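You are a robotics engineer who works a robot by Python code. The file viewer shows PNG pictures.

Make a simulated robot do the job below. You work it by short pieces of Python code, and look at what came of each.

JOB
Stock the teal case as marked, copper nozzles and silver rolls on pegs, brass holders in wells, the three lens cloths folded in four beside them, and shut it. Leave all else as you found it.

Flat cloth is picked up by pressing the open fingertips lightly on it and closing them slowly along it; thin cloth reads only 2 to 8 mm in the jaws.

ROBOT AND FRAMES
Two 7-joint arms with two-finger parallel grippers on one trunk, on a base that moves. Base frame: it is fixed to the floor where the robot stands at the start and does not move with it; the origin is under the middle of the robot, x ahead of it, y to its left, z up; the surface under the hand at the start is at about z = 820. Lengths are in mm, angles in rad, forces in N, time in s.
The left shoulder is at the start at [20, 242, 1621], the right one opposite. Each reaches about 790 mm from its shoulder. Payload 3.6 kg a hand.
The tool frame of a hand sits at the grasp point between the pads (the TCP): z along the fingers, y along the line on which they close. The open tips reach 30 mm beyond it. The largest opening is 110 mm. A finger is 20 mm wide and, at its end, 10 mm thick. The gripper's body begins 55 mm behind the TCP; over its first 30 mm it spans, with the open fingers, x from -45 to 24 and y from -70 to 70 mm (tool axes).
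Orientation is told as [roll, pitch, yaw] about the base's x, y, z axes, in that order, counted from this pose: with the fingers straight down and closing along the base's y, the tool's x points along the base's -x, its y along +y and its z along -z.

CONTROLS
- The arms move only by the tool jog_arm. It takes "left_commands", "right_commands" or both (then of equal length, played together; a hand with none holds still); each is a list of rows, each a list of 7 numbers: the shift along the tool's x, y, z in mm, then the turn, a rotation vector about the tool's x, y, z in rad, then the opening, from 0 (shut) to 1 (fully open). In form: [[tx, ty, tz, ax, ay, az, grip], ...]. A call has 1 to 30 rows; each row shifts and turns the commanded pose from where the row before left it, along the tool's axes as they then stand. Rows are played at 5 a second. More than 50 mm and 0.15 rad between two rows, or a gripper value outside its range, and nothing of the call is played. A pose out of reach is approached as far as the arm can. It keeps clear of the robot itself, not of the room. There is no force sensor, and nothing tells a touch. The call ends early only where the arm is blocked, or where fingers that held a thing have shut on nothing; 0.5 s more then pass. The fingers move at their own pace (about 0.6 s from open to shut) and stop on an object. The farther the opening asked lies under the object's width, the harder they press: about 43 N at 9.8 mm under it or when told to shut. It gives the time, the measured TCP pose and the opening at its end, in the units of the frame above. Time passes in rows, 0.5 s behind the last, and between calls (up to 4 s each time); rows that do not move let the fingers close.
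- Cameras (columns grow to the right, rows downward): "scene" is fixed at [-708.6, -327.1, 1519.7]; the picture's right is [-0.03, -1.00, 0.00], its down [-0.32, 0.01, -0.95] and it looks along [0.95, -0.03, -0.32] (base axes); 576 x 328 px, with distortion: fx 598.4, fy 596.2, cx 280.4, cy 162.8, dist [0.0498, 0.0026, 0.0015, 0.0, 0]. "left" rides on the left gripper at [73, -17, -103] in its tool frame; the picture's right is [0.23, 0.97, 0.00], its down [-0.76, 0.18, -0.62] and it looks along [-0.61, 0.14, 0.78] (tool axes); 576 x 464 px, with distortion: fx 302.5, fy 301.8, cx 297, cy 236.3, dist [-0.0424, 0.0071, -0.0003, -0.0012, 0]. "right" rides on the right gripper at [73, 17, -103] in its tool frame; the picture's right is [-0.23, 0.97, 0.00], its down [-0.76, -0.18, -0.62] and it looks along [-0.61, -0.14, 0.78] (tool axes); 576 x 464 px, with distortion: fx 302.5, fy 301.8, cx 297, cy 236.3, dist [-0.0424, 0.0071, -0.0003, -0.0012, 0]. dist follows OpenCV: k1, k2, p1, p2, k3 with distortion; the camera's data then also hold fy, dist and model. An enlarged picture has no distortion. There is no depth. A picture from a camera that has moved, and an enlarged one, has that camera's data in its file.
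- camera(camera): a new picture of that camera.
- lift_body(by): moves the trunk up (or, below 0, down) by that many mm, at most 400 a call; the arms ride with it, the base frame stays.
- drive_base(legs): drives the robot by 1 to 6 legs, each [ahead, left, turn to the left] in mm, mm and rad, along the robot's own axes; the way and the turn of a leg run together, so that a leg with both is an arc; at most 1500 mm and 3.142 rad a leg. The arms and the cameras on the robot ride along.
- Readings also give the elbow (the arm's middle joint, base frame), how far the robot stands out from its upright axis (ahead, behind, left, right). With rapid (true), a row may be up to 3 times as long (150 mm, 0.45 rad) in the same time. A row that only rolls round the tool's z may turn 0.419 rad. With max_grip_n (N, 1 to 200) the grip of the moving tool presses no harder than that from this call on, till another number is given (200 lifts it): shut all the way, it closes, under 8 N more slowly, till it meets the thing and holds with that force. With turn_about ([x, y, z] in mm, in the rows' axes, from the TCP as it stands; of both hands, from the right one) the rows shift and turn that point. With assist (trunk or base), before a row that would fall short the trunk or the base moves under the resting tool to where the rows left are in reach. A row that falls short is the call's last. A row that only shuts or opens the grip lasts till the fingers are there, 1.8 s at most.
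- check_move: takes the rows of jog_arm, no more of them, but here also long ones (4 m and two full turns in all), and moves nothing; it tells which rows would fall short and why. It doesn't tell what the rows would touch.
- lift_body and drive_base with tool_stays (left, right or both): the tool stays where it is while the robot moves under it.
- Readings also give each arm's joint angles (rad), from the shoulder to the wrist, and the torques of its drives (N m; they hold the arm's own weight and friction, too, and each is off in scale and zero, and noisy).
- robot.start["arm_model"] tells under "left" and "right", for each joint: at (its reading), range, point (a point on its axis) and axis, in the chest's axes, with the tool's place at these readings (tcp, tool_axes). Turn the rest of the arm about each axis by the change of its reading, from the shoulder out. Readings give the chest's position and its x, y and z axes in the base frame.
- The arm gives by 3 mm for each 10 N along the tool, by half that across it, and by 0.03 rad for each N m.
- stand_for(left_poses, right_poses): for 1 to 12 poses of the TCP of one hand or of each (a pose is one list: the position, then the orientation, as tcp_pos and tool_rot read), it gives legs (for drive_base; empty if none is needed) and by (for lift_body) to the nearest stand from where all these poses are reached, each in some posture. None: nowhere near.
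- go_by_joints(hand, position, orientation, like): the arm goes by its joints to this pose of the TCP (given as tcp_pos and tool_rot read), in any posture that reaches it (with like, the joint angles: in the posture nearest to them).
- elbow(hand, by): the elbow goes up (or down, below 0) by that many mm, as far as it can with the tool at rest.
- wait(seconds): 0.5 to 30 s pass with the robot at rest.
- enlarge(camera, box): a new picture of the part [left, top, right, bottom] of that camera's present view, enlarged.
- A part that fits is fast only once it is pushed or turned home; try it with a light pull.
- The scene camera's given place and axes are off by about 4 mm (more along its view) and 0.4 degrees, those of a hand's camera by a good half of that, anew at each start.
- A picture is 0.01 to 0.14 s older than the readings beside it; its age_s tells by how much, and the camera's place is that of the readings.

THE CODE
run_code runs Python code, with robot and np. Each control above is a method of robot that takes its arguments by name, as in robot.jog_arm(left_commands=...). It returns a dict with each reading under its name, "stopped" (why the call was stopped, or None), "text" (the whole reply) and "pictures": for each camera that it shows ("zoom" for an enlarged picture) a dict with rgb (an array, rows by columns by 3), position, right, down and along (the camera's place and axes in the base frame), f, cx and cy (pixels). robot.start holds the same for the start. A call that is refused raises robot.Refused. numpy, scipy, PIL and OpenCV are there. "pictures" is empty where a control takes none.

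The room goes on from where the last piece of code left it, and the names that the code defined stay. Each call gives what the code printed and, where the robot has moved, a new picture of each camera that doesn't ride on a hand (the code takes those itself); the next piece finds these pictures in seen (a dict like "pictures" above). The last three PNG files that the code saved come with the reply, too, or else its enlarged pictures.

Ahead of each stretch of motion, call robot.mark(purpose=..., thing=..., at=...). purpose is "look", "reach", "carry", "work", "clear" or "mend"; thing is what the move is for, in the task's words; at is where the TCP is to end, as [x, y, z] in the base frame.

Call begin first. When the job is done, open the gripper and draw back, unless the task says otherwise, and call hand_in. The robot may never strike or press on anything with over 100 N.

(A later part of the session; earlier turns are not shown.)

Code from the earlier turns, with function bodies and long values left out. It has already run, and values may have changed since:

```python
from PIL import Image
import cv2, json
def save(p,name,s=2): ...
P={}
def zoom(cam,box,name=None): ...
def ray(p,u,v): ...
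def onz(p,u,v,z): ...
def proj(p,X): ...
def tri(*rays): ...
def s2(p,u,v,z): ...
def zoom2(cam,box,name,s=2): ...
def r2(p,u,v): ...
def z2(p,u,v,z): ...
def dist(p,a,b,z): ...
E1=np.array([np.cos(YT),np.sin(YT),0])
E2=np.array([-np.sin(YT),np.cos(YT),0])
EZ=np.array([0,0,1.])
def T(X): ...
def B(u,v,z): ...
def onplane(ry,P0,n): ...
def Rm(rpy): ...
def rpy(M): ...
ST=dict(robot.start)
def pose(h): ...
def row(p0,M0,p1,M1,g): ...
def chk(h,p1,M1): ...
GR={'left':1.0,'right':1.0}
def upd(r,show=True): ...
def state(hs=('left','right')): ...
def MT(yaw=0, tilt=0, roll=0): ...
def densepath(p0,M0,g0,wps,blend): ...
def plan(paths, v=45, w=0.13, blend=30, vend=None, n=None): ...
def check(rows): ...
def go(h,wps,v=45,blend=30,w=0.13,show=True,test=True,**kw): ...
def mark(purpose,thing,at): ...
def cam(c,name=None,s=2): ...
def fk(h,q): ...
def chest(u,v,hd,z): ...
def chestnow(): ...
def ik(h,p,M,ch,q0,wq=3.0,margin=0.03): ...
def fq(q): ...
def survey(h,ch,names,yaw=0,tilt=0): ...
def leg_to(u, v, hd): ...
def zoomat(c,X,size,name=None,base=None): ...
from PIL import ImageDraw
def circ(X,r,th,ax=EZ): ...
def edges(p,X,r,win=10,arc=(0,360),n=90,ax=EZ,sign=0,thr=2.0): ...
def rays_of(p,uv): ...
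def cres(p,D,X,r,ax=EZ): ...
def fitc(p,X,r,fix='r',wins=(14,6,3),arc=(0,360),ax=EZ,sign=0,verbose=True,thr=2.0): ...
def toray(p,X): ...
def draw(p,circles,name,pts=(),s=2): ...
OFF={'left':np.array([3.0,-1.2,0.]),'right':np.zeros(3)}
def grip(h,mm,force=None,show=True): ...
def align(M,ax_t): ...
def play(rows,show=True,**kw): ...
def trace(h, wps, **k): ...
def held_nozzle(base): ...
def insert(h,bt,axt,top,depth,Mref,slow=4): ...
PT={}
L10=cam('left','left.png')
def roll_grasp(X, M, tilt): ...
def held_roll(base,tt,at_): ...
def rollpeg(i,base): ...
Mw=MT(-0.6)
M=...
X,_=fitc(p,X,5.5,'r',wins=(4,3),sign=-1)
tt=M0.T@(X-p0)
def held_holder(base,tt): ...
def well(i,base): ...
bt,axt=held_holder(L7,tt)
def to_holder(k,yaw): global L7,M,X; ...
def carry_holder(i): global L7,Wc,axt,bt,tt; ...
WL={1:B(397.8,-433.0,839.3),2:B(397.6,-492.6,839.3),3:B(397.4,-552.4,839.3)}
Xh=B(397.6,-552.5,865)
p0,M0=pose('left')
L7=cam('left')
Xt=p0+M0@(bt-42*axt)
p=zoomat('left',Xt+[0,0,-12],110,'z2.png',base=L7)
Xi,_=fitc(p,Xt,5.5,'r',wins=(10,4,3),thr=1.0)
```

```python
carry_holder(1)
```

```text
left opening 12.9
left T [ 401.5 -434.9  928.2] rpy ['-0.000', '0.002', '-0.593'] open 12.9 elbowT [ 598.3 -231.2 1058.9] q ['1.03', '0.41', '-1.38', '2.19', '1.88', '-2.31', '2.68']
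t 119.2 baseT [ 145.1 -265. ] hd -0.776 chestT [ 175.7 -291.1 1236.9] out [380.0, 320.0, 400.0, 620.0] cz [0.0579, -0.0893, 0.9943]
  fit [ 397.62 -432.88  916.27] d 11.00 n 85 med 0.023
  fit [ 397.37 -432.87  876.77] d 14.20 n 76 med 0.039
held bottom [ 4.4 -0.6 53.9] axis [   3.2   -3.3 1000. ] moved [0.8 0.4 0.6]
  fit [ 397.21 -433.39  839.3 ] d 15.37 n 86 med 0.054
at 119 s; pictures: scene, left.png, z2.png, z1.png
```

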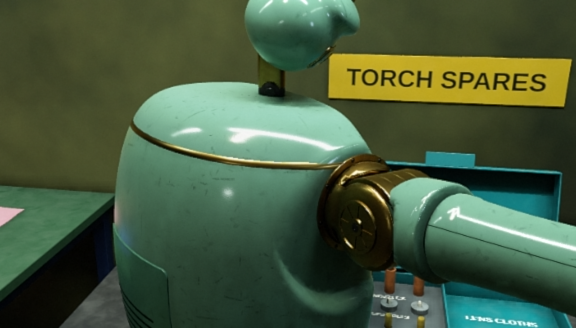

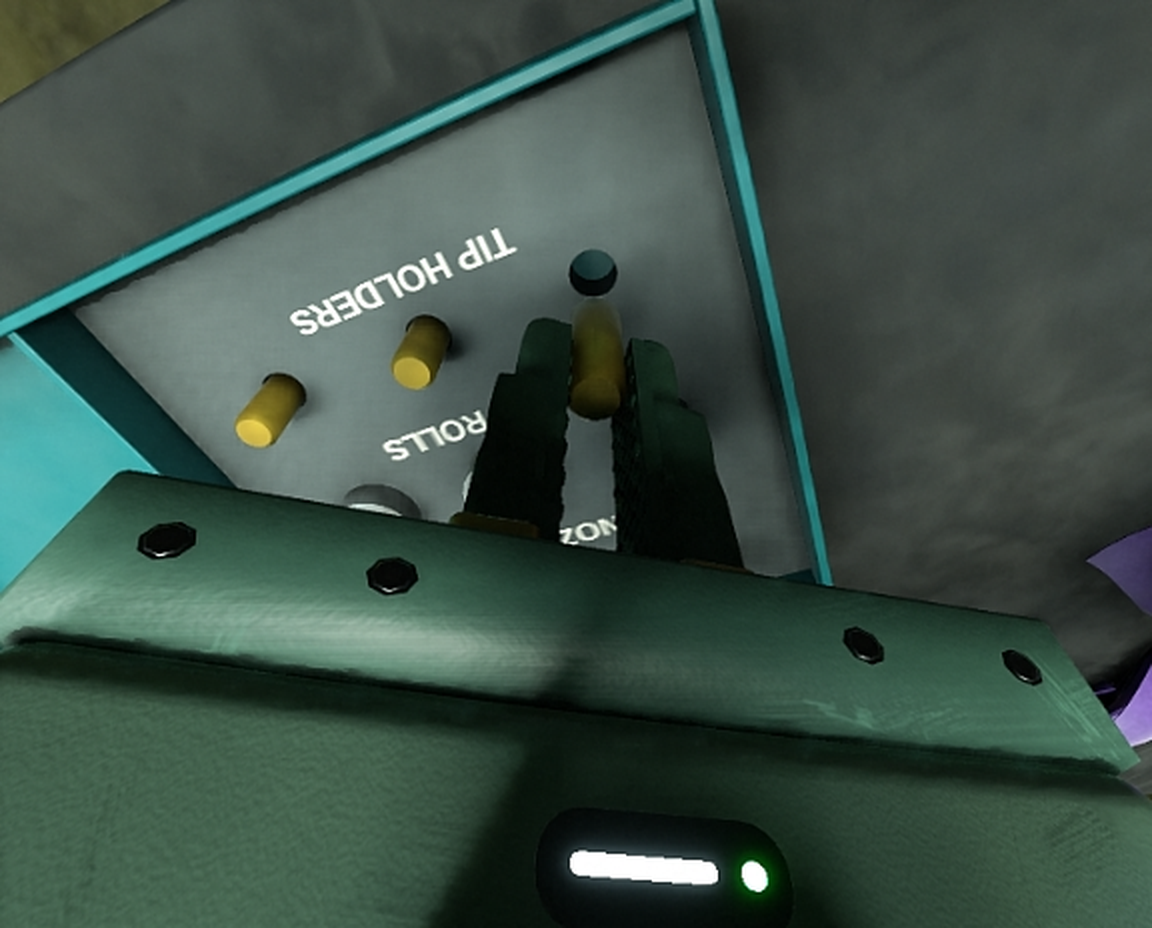

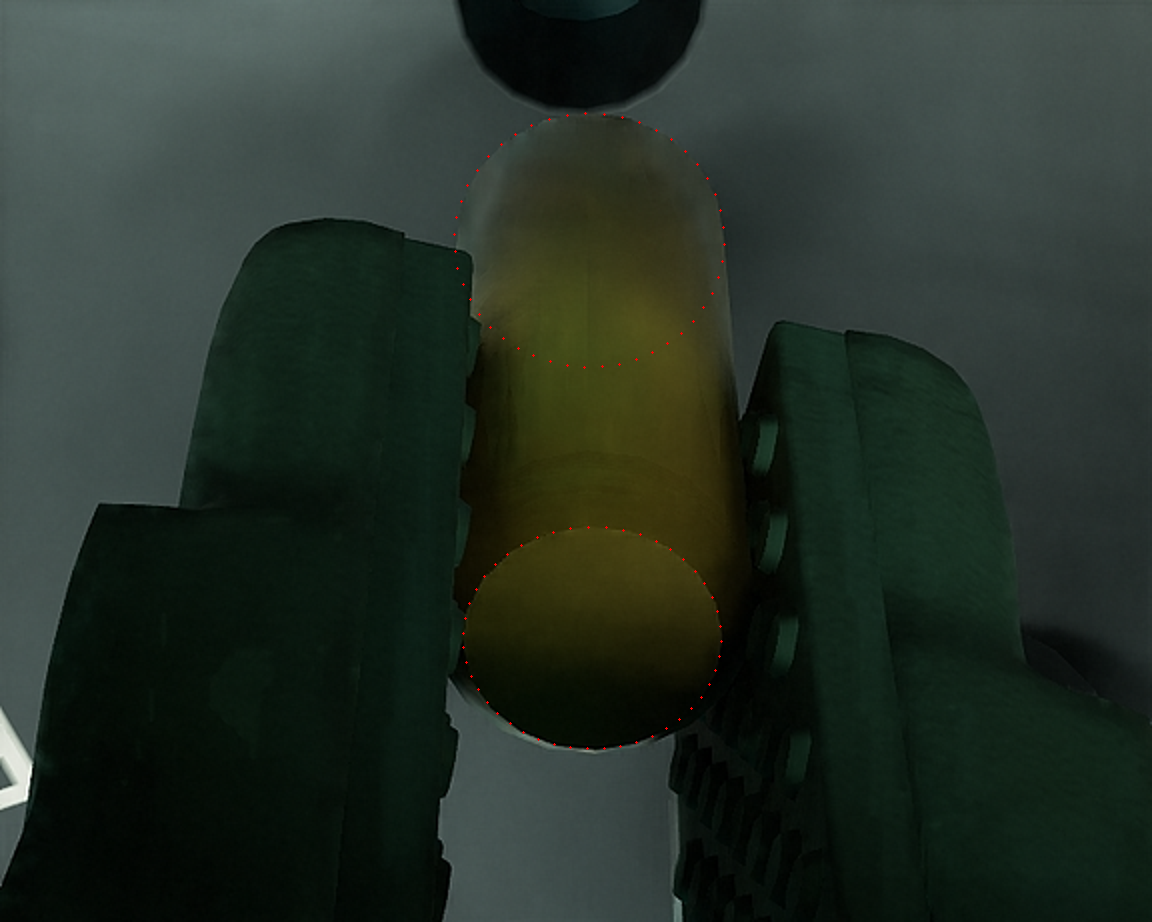

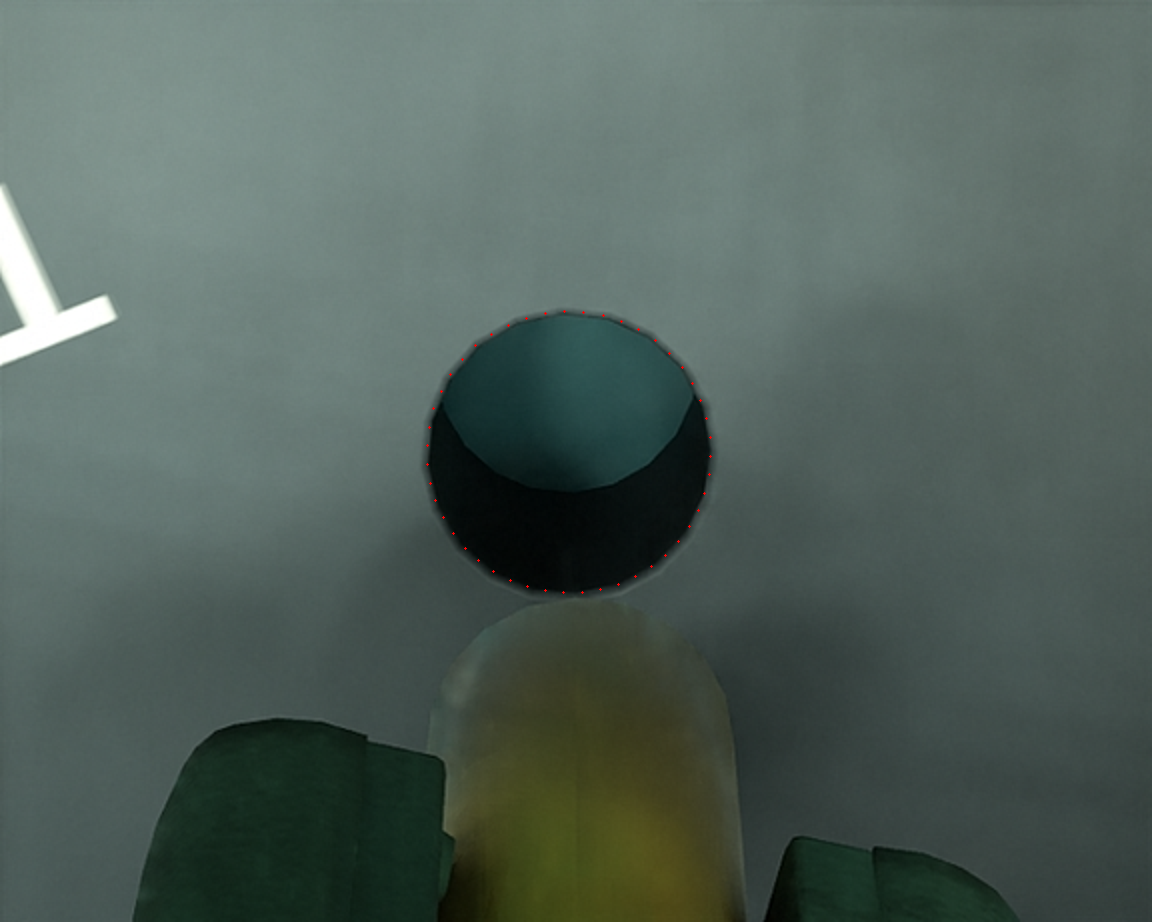

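```python
insert('left',bt,axt,Wc,16.2,Mw,slow=3.5)
p0,M0=pose('left'); L7=cam('left'); Xt=p0+M0@(bt-42*axt); p=zoomat('left',Xt+[0,0,-12],110,base=L7); Xi,_=fitc(p,Xt,5.5,'r',wins=(10,4,3),thr=1.0)
def ortho(p,u0,u1,v0,v1,z=822,sc=2.0,grid=50,name=None):
    H=int((u1-u0)*sc);W=int((v1-v0)*sc)
    uu,vv=np.meshgrid(u1-(np.arange(H)+.5)/sc,v1-(np.arange(W)+.5)/sc,indexing='ij')
    X=uu.reshape(-1,1)*E1+vv.reshape(-1,1)*E2+z*EZ
    rel=X-np.array(p['position']); dep=rel@np.array(p['along']); rr=np.hypot(rel@np.array(p['right']),rel@np.array(p['down']))/np.maximum(dep,1e-6)
    q=proj(p,X); q[(dep<=1)|(rr>1.6)]=-10
    im=cv2.remap(p['rgb'],q[:,0].reshape(H,W).astype('f4'),q[:,1].reshape(H,W).astype('f4'),cv2.INTER_CUBIC)
    I=Image.fromarray(im); d=ImageDraw.Draw(I)
    if grid:
        for u in np.arange(np.ceil(u0/grid)*grid,u1,grid):
            d.text((2,(u1-u)*sc-5),'%d'%u,fill=(255,255,255))
            for v in np.arange(np.ceil(v0/grid)*grid,v1,grid):
                x,y=(v1-v)*sc,(u1-u)*sc; d.line([x-3,y,x+3,y],fill=(255,255,255)); d.line([x,y-3,x,y+3],fill=(255,255,255))
        for v in np.arange(np.ceil(v0/grid)*grid,v1,grid): d.text(((v1-v)*sc-10,2),'%d'%v,fill=(255,255,255))
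    if name: I.save(name)
    return I
def sheet(ims,name,cols=2):
    w=max(i.width for i in ims);h=max(i.height for i in ims);rows=-(-len(ims)//cols)
    I=Image.new('RGB',(w*cols,h*rows))
    for k,i in enumerate(ims): I.paste(i,((k%cols)*w,(k//cols)*h))
    I.save(name)
pS=zoom('scene',[205,210,305,275])
sheet([ortho(p,580,860,-300,-20,z=824) for p in (P['L8'],L10,P['L2'],P['scene'])],'z1.png')
```

```text
left T [ 402.2 -434.9  877.3] rpy ['0.004', '-0.007', '-0.602'] open 12.9 elbowT [ 576.6 -208.2 1021.9] q ['0.86', '0.41', '-1.36', '2.11', '1.66', '-2.26', '2.52']
t 121.2 baseT [ 145.1 -265. ] hd -0.776 chestT [ 175.5 -291.2 1236.7] out [360.0, 320.0, 400.0, 620.0] cz [0.0578, -0.0896, 0.9943]
part bottom [ 398.6 -433.   823.3] aim [ 397.2 -433.4  823.1]
  fit [ 398.13 -432.76  865.76] d 11.00 n 82 med 0.026
at 121 s; pictures: scene, z1.png
```

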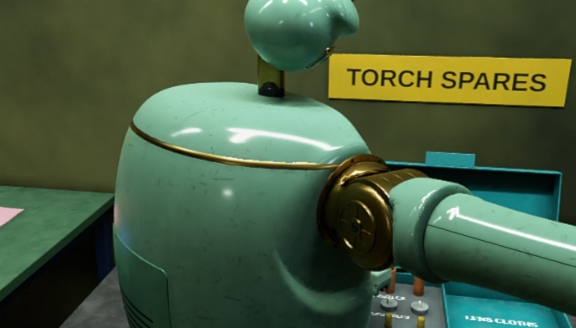

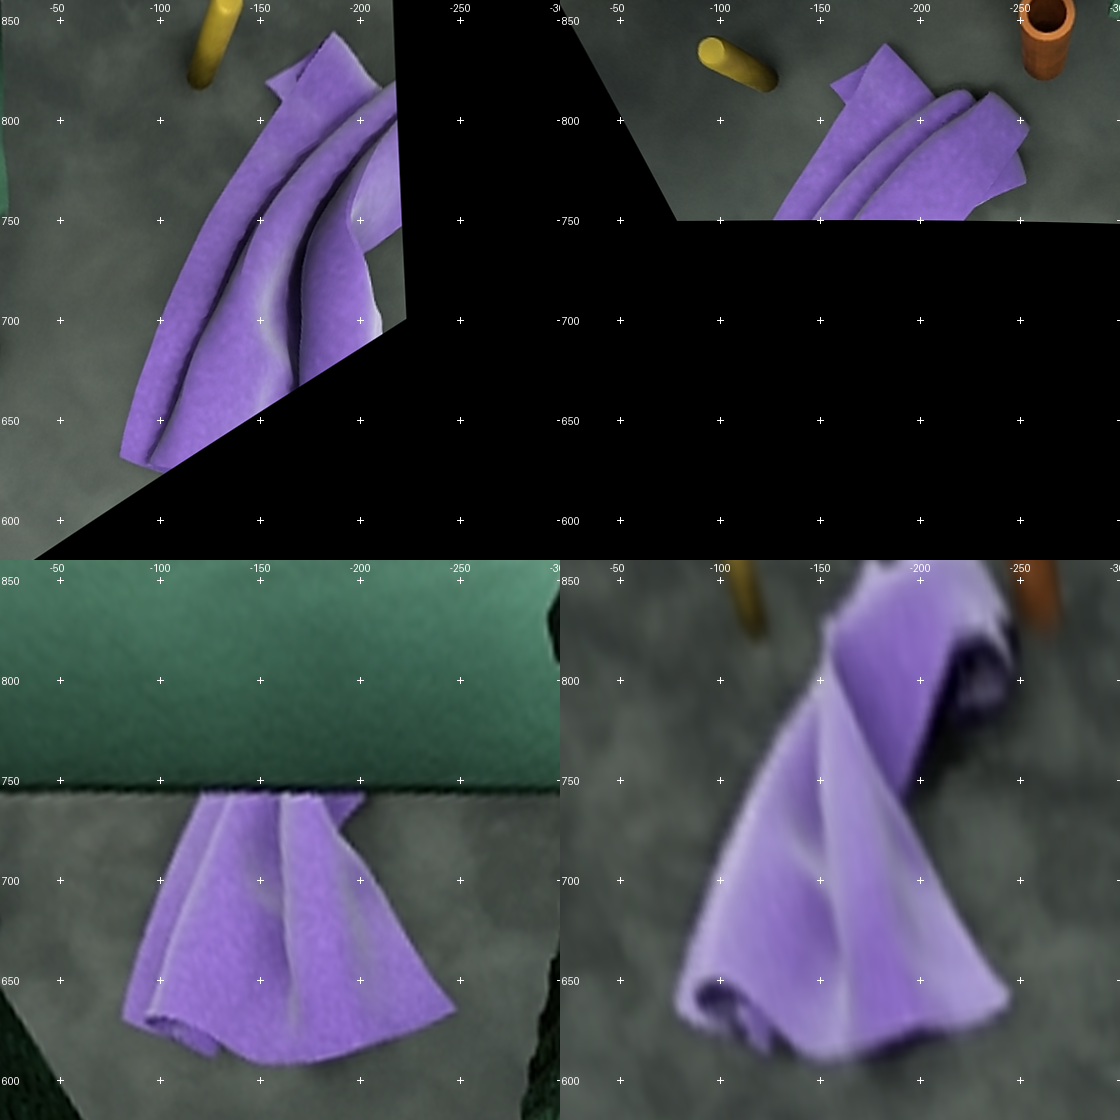

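```python
p0,M0=pose('left')
mark('clear','brass holder',p0+[0,0,110])
grip('left',28,show=False)
go('left',[(p0+[0,0,60],Mw,40/110)],v=28,show=False)
mark('reach','lens cloth',B(640,-85,900))
upd(robot.lift_body(by=55),False)
lg=leg_to(115,-150,0.0); print(lg)
upd(robot.drive_base(legs=[lg]))
Lc=cam('left','left.png'); Rc=cam('right','right.png')
pz=zoom2('right',[120,120,480,270],'z1.png')
```

```text
[-73.22866981778333, 97.4554220410159, 0.776]
left T [418.8 -94.4 992.9] rpy ['-0.000', '-0.004', '0.167'] open 40.7 elbowT [ 464.2  179.5 1263.1] q ['1.58', '0.38', '-1.90', '2.17', '1.78', '-1.57', '2.47']
right T [ 406.4 -561.2  991.5] rpy ['-0.005', '-0.002', '-0.002'] open 109.9 elbowT [ 189.2 -701.9 1312.1] q ['-0.13', '1.68', '-0.28', '2.23', '1.72', '-1.33', '1.07']
t 127.1 baseT [ 114.5 -150. ] hd -0.012 chestT [ 142.5 -148.6 1292.4] out [410.0, 300.0, 400.0, 620.0] cz [0.0677, -0.0157, 0.9976]
at 127 s; pictures: scene, left.png, right.png, z1.png
```

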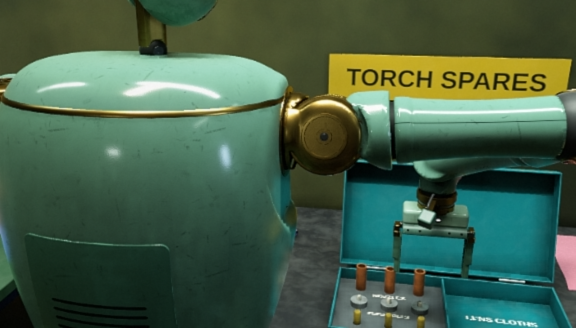

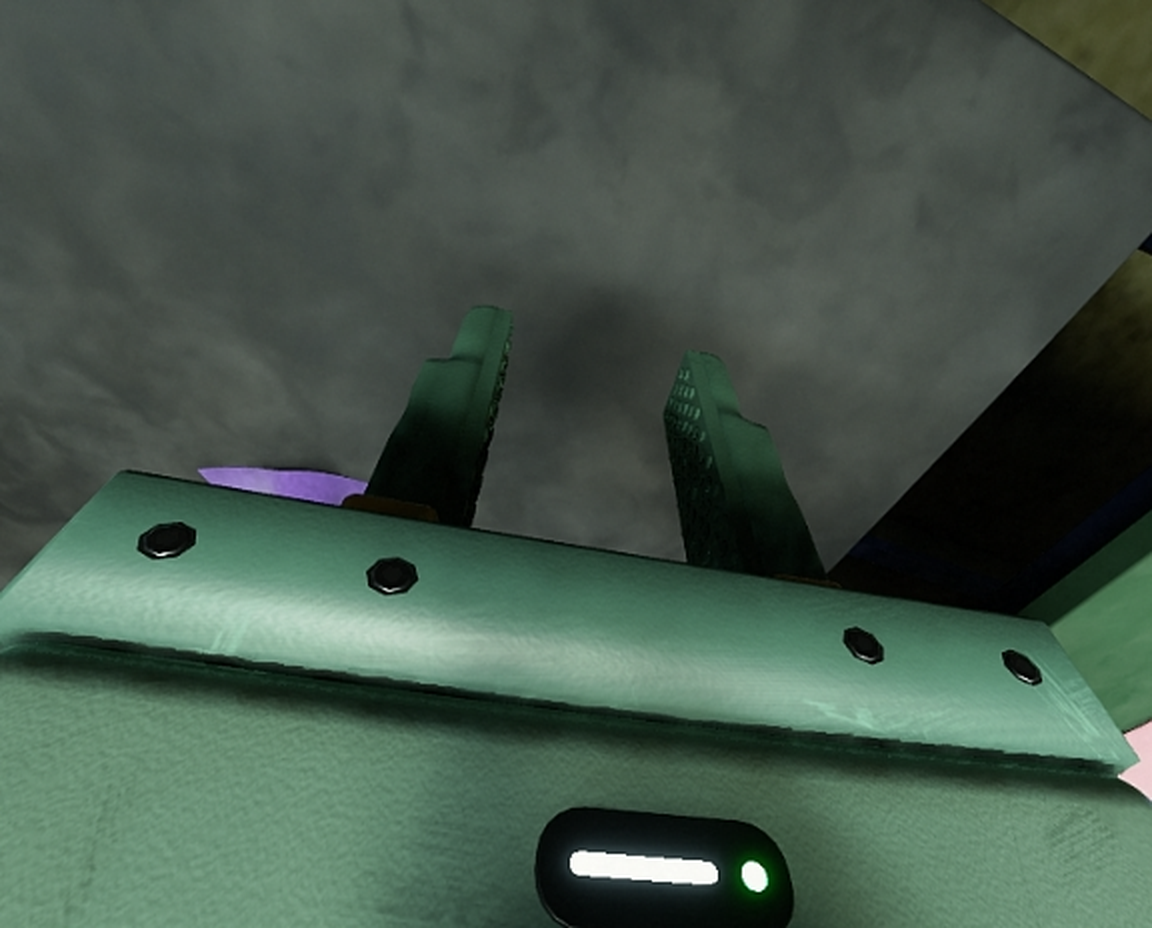

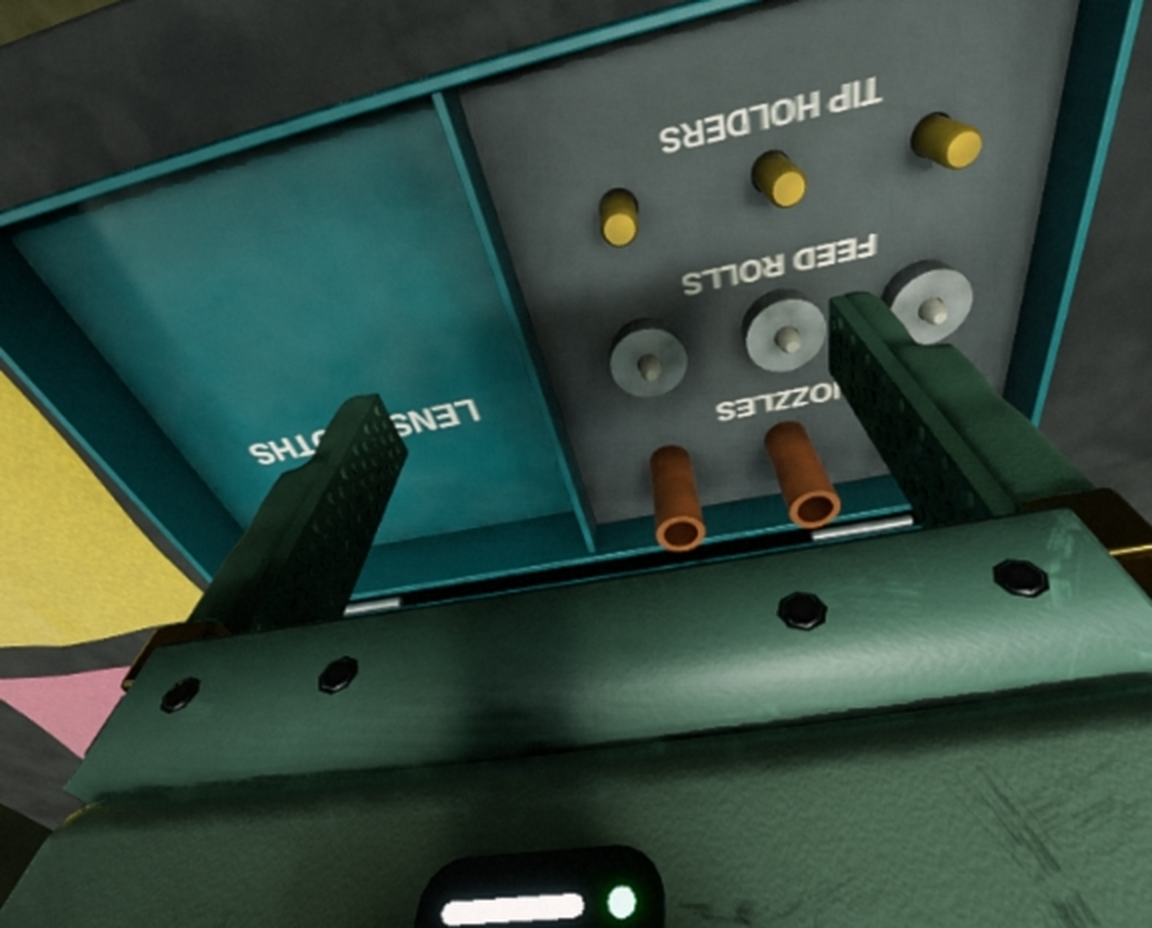

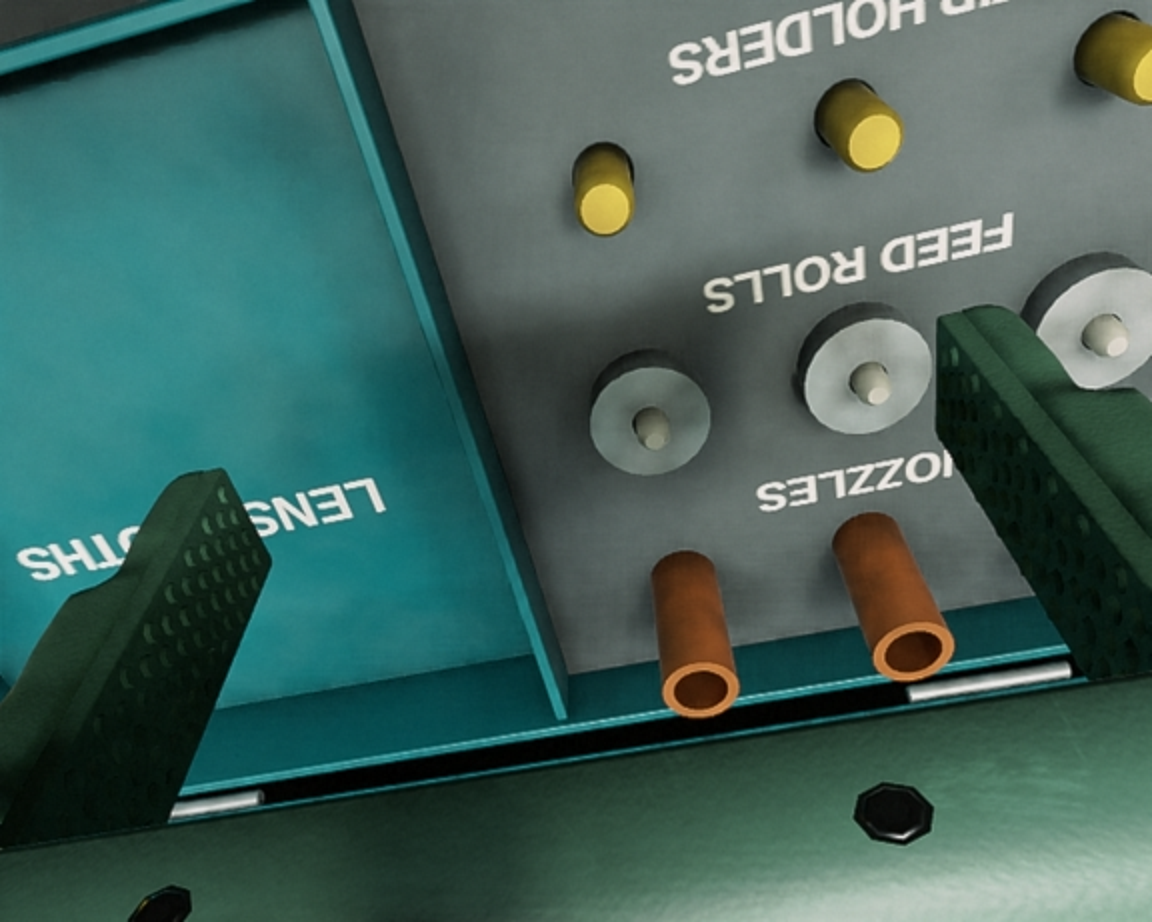

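```python
p0,M0=pose('right'); o=M0.T@(np.array(pz['position'])-p0)
ds=[M0.T@r2(pz,*uv)[1] for uv in [(222,468),(937,316),(272,562)]]; a,b,c=[d/d[2] for d in ds]; s=109.9/(b[1]-a[1]); print(o,s,o+a*s,o+b*s,o+c*s, 'at30',[o+d*(30-o[2]) for d in (a,b,c)])
for X,r in [(z2(pz,701,690,895),11),(z2(pz,914,651,895),11),(z2(pz,650,420,852),17),(z2(pz,866,376,852),17),(z2(pz,604,208,866),5.5),(z2(pz,874,141,866),5.5)]:
    p=zoomat('right',X,96,base=Rc); fitc(p,X,r,'r',wins=(6,4,3),sign=-1)
print('bay',T(z2(Rc,16,236,824)),T(z2(Rc,437,96,864)),T(z2(Rc,592,551,864)))
ML=MT(-np.pi/2); MR=MT(np.pi/2)
paths={'left':[(B(540,-60,960),MT(-0.8),0.36),(B(645,-88,900),ML,0.36),(B(645,-88,848),ML),(B(600,-20,1000),ML),(B(520,20,1160),ML),(B(520,20,1100),ML),(B(650,20,1000),ML),(B(480,20,860),ML)],
'right':[(B(470,-320,980),MT(0.8),0.36),(B(645,-232,900),MR,0.36),(B(645,-232,848),MR),(B(600,-232,1000),MR),(B(520,-240,1160),MR),(B(520,-240,1100),MR),(B(650,-240,1000),MR),(B(480,-240,860),MR)]}
def longrows(paths):
    out={}
    for h,wp in paths.items():
        p,M=pose(h); g=GR[h]; rw=[]
        for w in wp:
            M1=w[1] if len(w)>1 and w[1] is not None else M; g=w[2] if len(w)>2 and w[2] is not None else g
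            rw.append(row(p,M,w[0],M1,g)); p,M=np.array(w[0]),M1
        out[h]=rw
    return out
print(check(longrows(paths)))
trace('left',paths['left']); trace('right',paths['right'])
```

```text
[  72.1   18.  -103.1] 129.9744952871293 [  8.8 -52.5  26.8] [ 8.9 57.4 26.8] [-10.1 -52.5  26.8] at30 [array([  7.3, -54.3,  30. ]), array([ 7.4, 58.3, 30. ]), array([-12.1, -54.2,  30. ])]
  fit [ 531.24 -549.27  896.6 ] d 22.00 n 87 med 0.021
  fit [ 529.76 -489.24  896.5 ] d 22.00 n 87 med 0.025
  fit [ 465.68 -549.82  854.02] d 34.00 n 90 med 0.033
  fit [ 465.75 -489.37  853.94] d 34.00 n 90 med 0.033
  fit [ 401.23 -549.95  868.13] d 11.00 n 90 med 0.016
  fit [ 400.72 -489.1   867.79] d 11.00 n 90 med 0.015
bay [ 352.3 -815.4  824. ] [ 346.1 -599.8  864. ] [ 565.2 -599.4  864. ]
every row is in reach
   [540. -60. 960.] [1.43 0.47 -1.76 1.75 1.80 -1.59 1.02] err 0 [ 449.7  204.7 1224.6]
   [645. -88. 900.] [1.28 0.17 -1.64 1.03 1.77 -1.52 -0.20] err 0 [ 456.6  112.9 1179.3]
   [645. -88. 848.] [1.19 0.08 -1.65 0.83 1.70 -1.41 -0.34] err 0 [ 445.6   87.7 1152.8]
   [ 600.  -20. 1000.] [1.51 0.52 -1.71 1.59 1.94 -1.64 0.03] err 0 [ 448.7  219.  1251.1]
   [ 520.   20. 1160.] [1.93 0.76 -1.73 2.03 2.36 -1.84 0.27] err 0 [ 403.4  284.8 1357.9]
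   [ 520.   20. 1100.] [1.79 0.76 -1.75 2.05 2.17 -1.75 0.25] err 0 [ 409.9  285.8 1322. ]
   [ 650.   20. 1000.] [1.53 0.51 -1.72 1.37 1.99 -1.61 -0.21] err 0 [ 449.4  218.5 1254.8]
   [480.  20. 860.] [1.20 0.69 -1.84 1.87 1.44 -1.39 0.17] err 0 [ 396.5  268.  1173.6]
   [ 470. -320.  980.] [0.82 0.70 -1.05 2.14 1.85 -2.29 1.22] err 0 [ 341.8 -573.8 1114.5]
   [ 645. -232.  900.] [1.03 0.15 -1.13 1.05 1.47 -1.85 -0.22] err 0 [ 422.1 -414.3 1121.8]
   [ 645. -232.  848.] [0.99 0.09 -1.16 0.86 1.37 -1.65 -0.38] err 0 [ 415.8 -393.2 1110.8]
   [ 600. -232. 1000.] [1.24 0.35 -1.33 1.50 1.86 -2.01 0.18] err 0 [ 440.8 -473.6 1181.1]
   [ 520. -240. 1160.] [1.69 0.50 -1.44 1.91 2.38 -2.10 0.55] err 0 [ 445.6 -517.  1310.5]
   [ 520. -240. 1100.] [1.54 0.50 -1.46 1.93 2.20 -2.04 0.52] err 0 [ 444.4 -518.4 1265.7]
   [ 650. -240. 1000.] [1.35 0.29 -1.43 1.24 1.88 -1.86 -0.05] err 0 [ 455.2 -453.4 1208.6]
   [ 480. -240.  860.] [1.00 0.47 -1.59 1.76 1.45 -1.67 0.27] err 0 [ 392.8 -507.5 1117.9]
at 127 s; pictures: scene, 315_zoom.png, 316_zoom.png, 317_zoom.png
```

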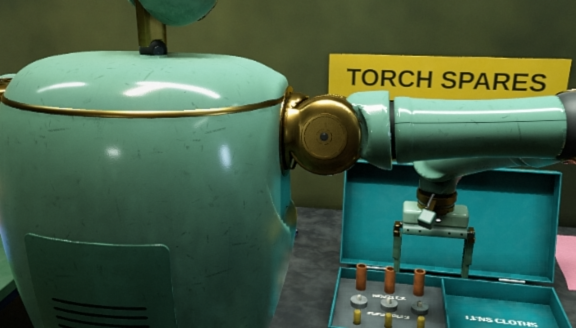

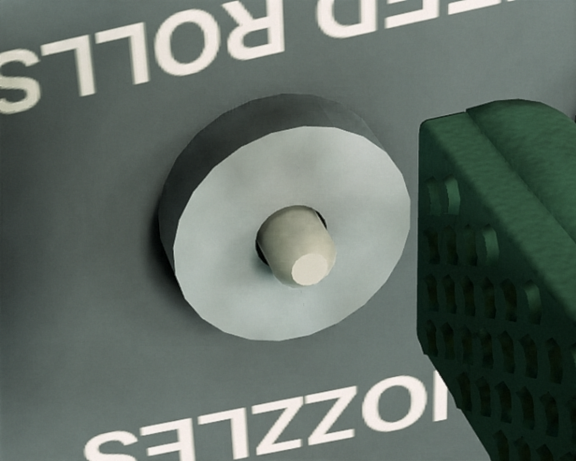

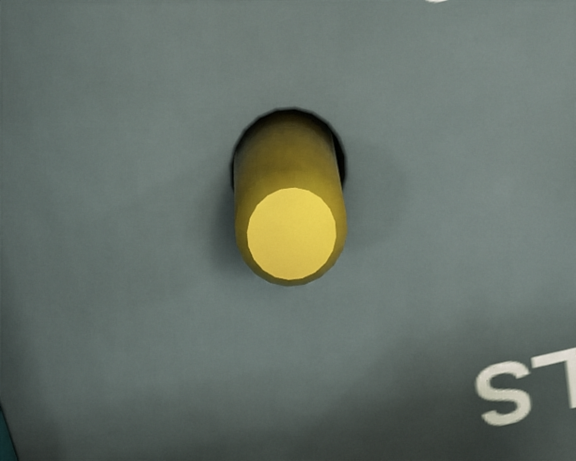

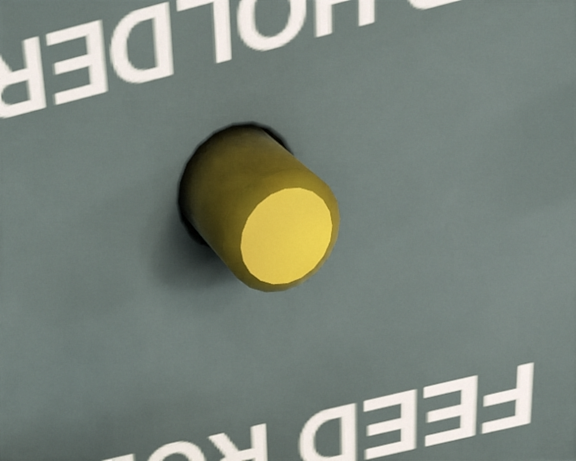

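```python
OFF['right']=np.array([-1.5,2.2,0.]); OFF['left']=np.array([2.6,-1.0,0.])
def go2(paths,v=45,blend=30,w=0.13,show=True,test=True,**kw):
    rows=plan(paths,v=v,blend=blend,w=w)
    if test:
        t=check(rows)
        if 'would fall short' in t: print('CHECK',t); raise RuntimeError('unreachable')
    return play(rows,show=show,**kw)
MLa=MT(np.radians(-105)); MRb=MT(np.radians(113))
paths={'left':[(B(520,-40,975),MT(-0.8),38/110),(B(655,-25,925),MLa,36/110)],
'right':[(B(470,-310,985),MT(0.95),60/110),(B(652,-222,910),MRb,36/110)]}
mark('reach','lens cloth',B(655,-222,850))
go2(paths,blend=70,w=0.145)
Lc=cam('left','left.png'); Rc=cam('right','right.png')
sheet([ortho(p,570,850,-310,-30,z=z) for p,z in ((Lc,820),(Rc,822))],'z1.png')
```

```text
left T [654.8 -25.5 924.7] rpy ['-0.003', '-0.002', '-1.829'] open 37.7 elbowT [ 451.7  166.5 1190.1] q ['1.30', '0.34', '-1.58', '1.16', '1.80', '-1.59', '-0.50']
right T [ 651.8 -222.2  910.3] rpy ['-0.003', '0.003', '1.974'] open 35.0 elbowT [ 410.9 -384.4 1103.9] q ['0.94', '0.04', '-0.85', '1.01', '1.29', '-2.01', '-0.65']
t 131.3 baseT [ 114.7 -150.1] hd -0.012 chestT [ 143.1 -148.9 1292.9] out [600.0, 300.0, 390.0, 310.0] cz [0.0679, -0.0158, 0.9976]
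at 131 s; pictures: scene, left.png, right.png, z1.png
```

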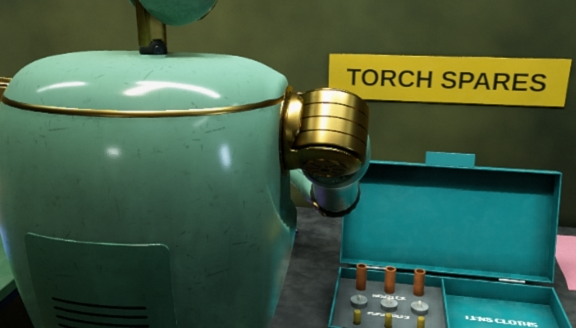

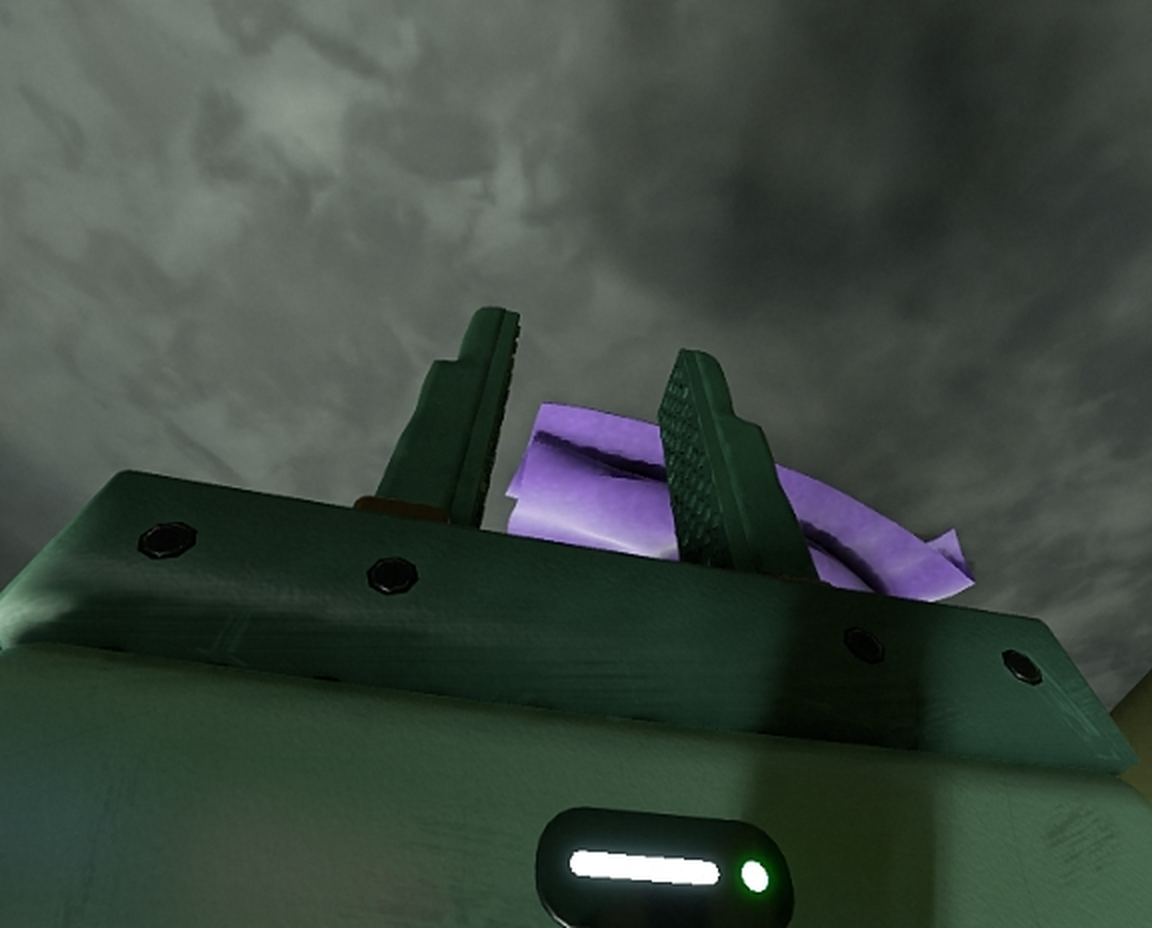

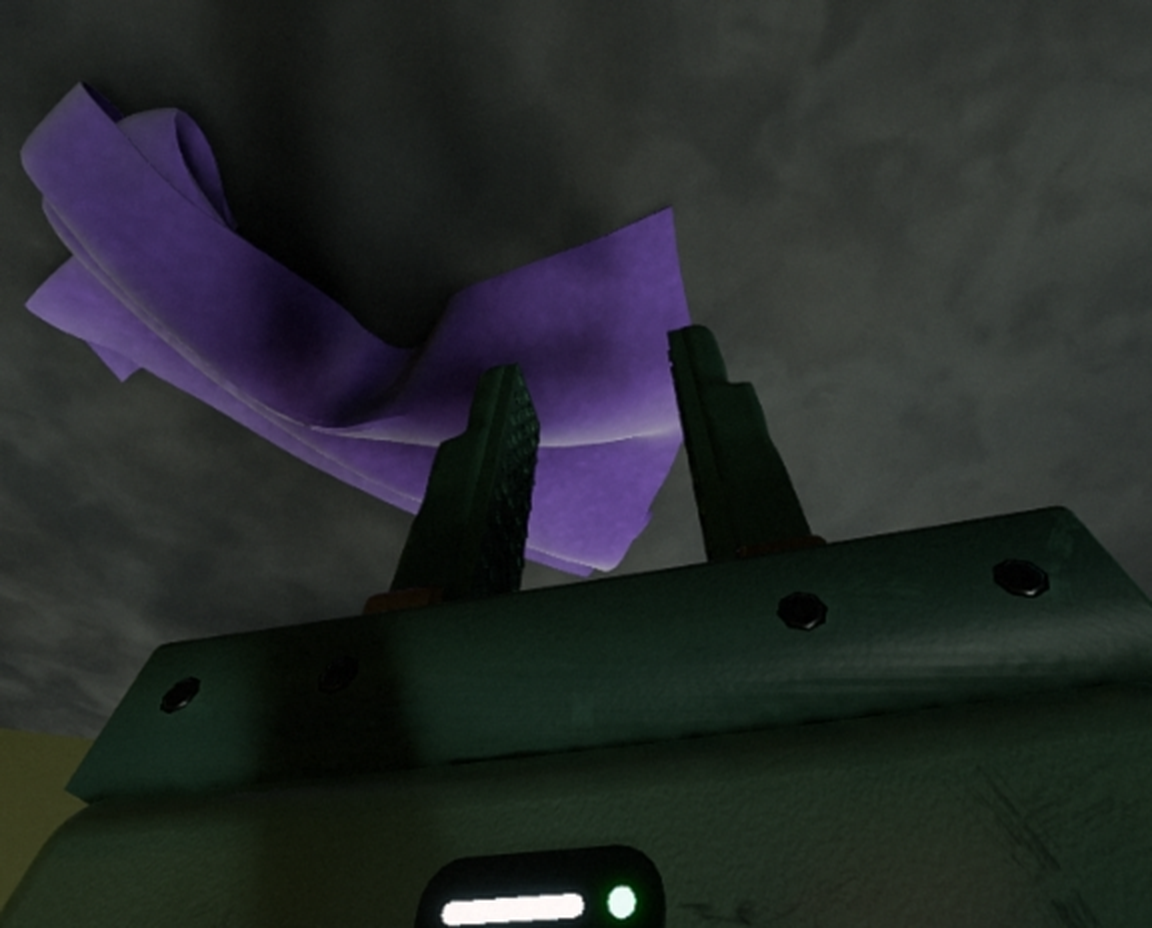

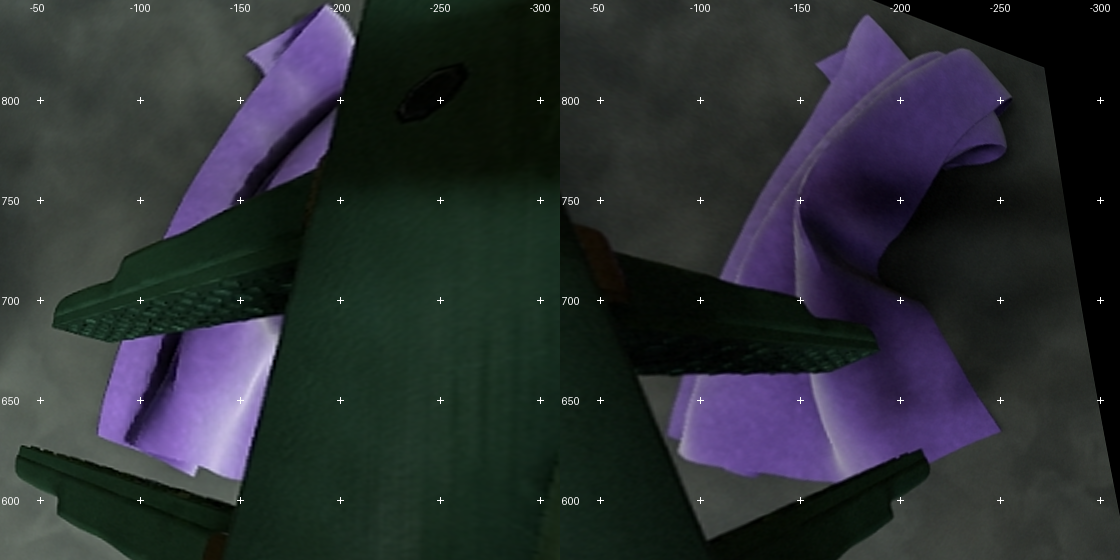

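```python
def tcp_for(h,u,v,z,M): return B(u,v,z)-M@OFF[h]
def close_slow(hs,step=4.5,force=200):
    g0=max(GR[h] for h in hs)*110; n=int(np.floor(g0/step))
    rows={h:[[0,0,0,0,0,0,float(GR[h]*(1-(i+1)/n))] for i in range(n)]+[[0,0,0,0,0,0,0.]] for h in hs}
    r=play(rows,show=False,max_grip_n=force); print({h:ST[h+'_opening'] for h in hs})
MRb=MT(np.radians(116)); pg=tcp_for('right',652.2,-224.3,848.5,MRb)
print(ST['right_joint torques'])
go('right',[(pg+[0,0,12],MRb),(pg,MRb)],v=[22,5],blend=3)
print(T(pg),ST['right_joint torques'])
Rc=cam('right','right.png')
```

```text
[16.55, -1.97, 3.29, 5.27, -0.03, -0.03, 0.05]
right T [ 655.3 -224.1  850.2] rpy ['0.005', '0.002', '2.024'] open 35.0 elbowT [ 409.9 -361.9 1106.1] q ['0.94', '-0.03', '-0.90', '0.74', '1.16', '-1.72', '-0.93']
t 132.8 baseT [ 114.7 -150.1] hd -0.012 chestT [ 142.6 -148.9 1293. ] out [600.0, 300.0, 390.0, 300.0] cz [0.0675, -0.0157, 0.9976]
[ 654.8 -224.7  848.5] [14.35, -2.2, 1.89, 4.57, 0.01, 0.02, 0.09]
at 133 s; pictures: scene, right.png
```

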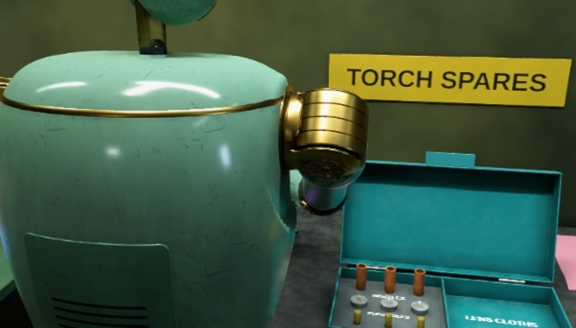

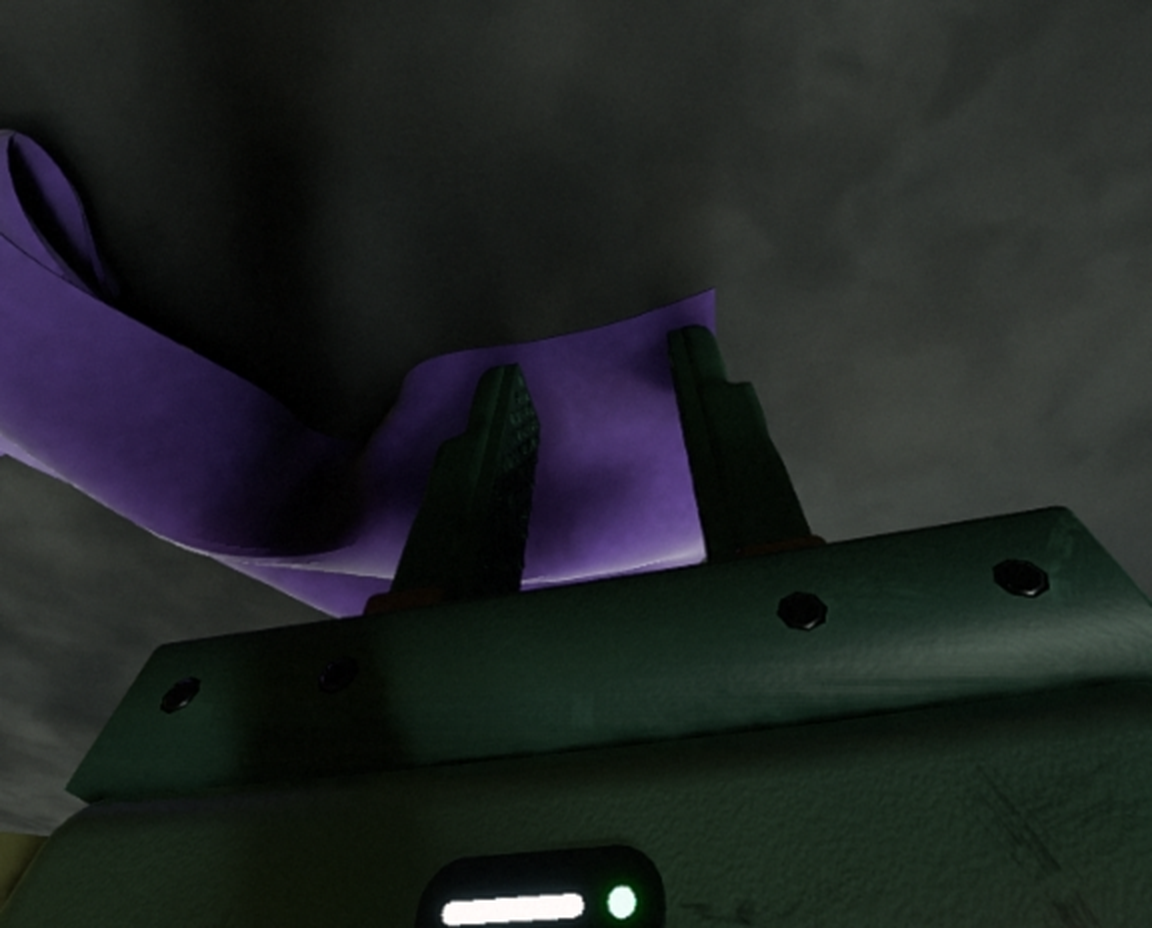

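```python
def close_slow(hs,step=4.5,force=200,push=1.0):
    g0=max(GR[h] for h in hs)*110; n=int(np.floor(g0/step))
    rows={h:[[0,0,push,0,0,0,float(GR[h])]]*(1 if push else 0)+[[0,0,0,0,0,0,float(GR[h]*(1-(i+1)/n))] for i in range(n)]+[[0,0,0,0,0,0,0.]] for h in hs}
    r=play(rows,show=True,max_grip_n=force)
close_slow(['right'])
print(ST['right_joint torques'])
Rc=cam('right','right.png'); zoom2('right',[210,110,390,255],'z1.png')
```

```text
right T [ 656.2 -224.   849.8] rpy ['0.004', '-0.005', '2.028'] open 1.8 elbowT [ 410.8 -361.6 1106.1] q ['0.94', '-0.03', '-0.89', '0.73', '1.16', '-1.71', '-0.94']
t 136.7 baseT [ 114.7 -150.1] hd -0.012 chestT [ 142.6 -148.9 1293. ] out [600.0, 300.0, 390.0, 300.0] cz [0.0674, -0.0157, 0.9976]
[13.75, -2.38, 1.9, 4.07, 0.08, 0.13, 0.07]
at 137 s; pictures: scene, right.png, z1.png
```

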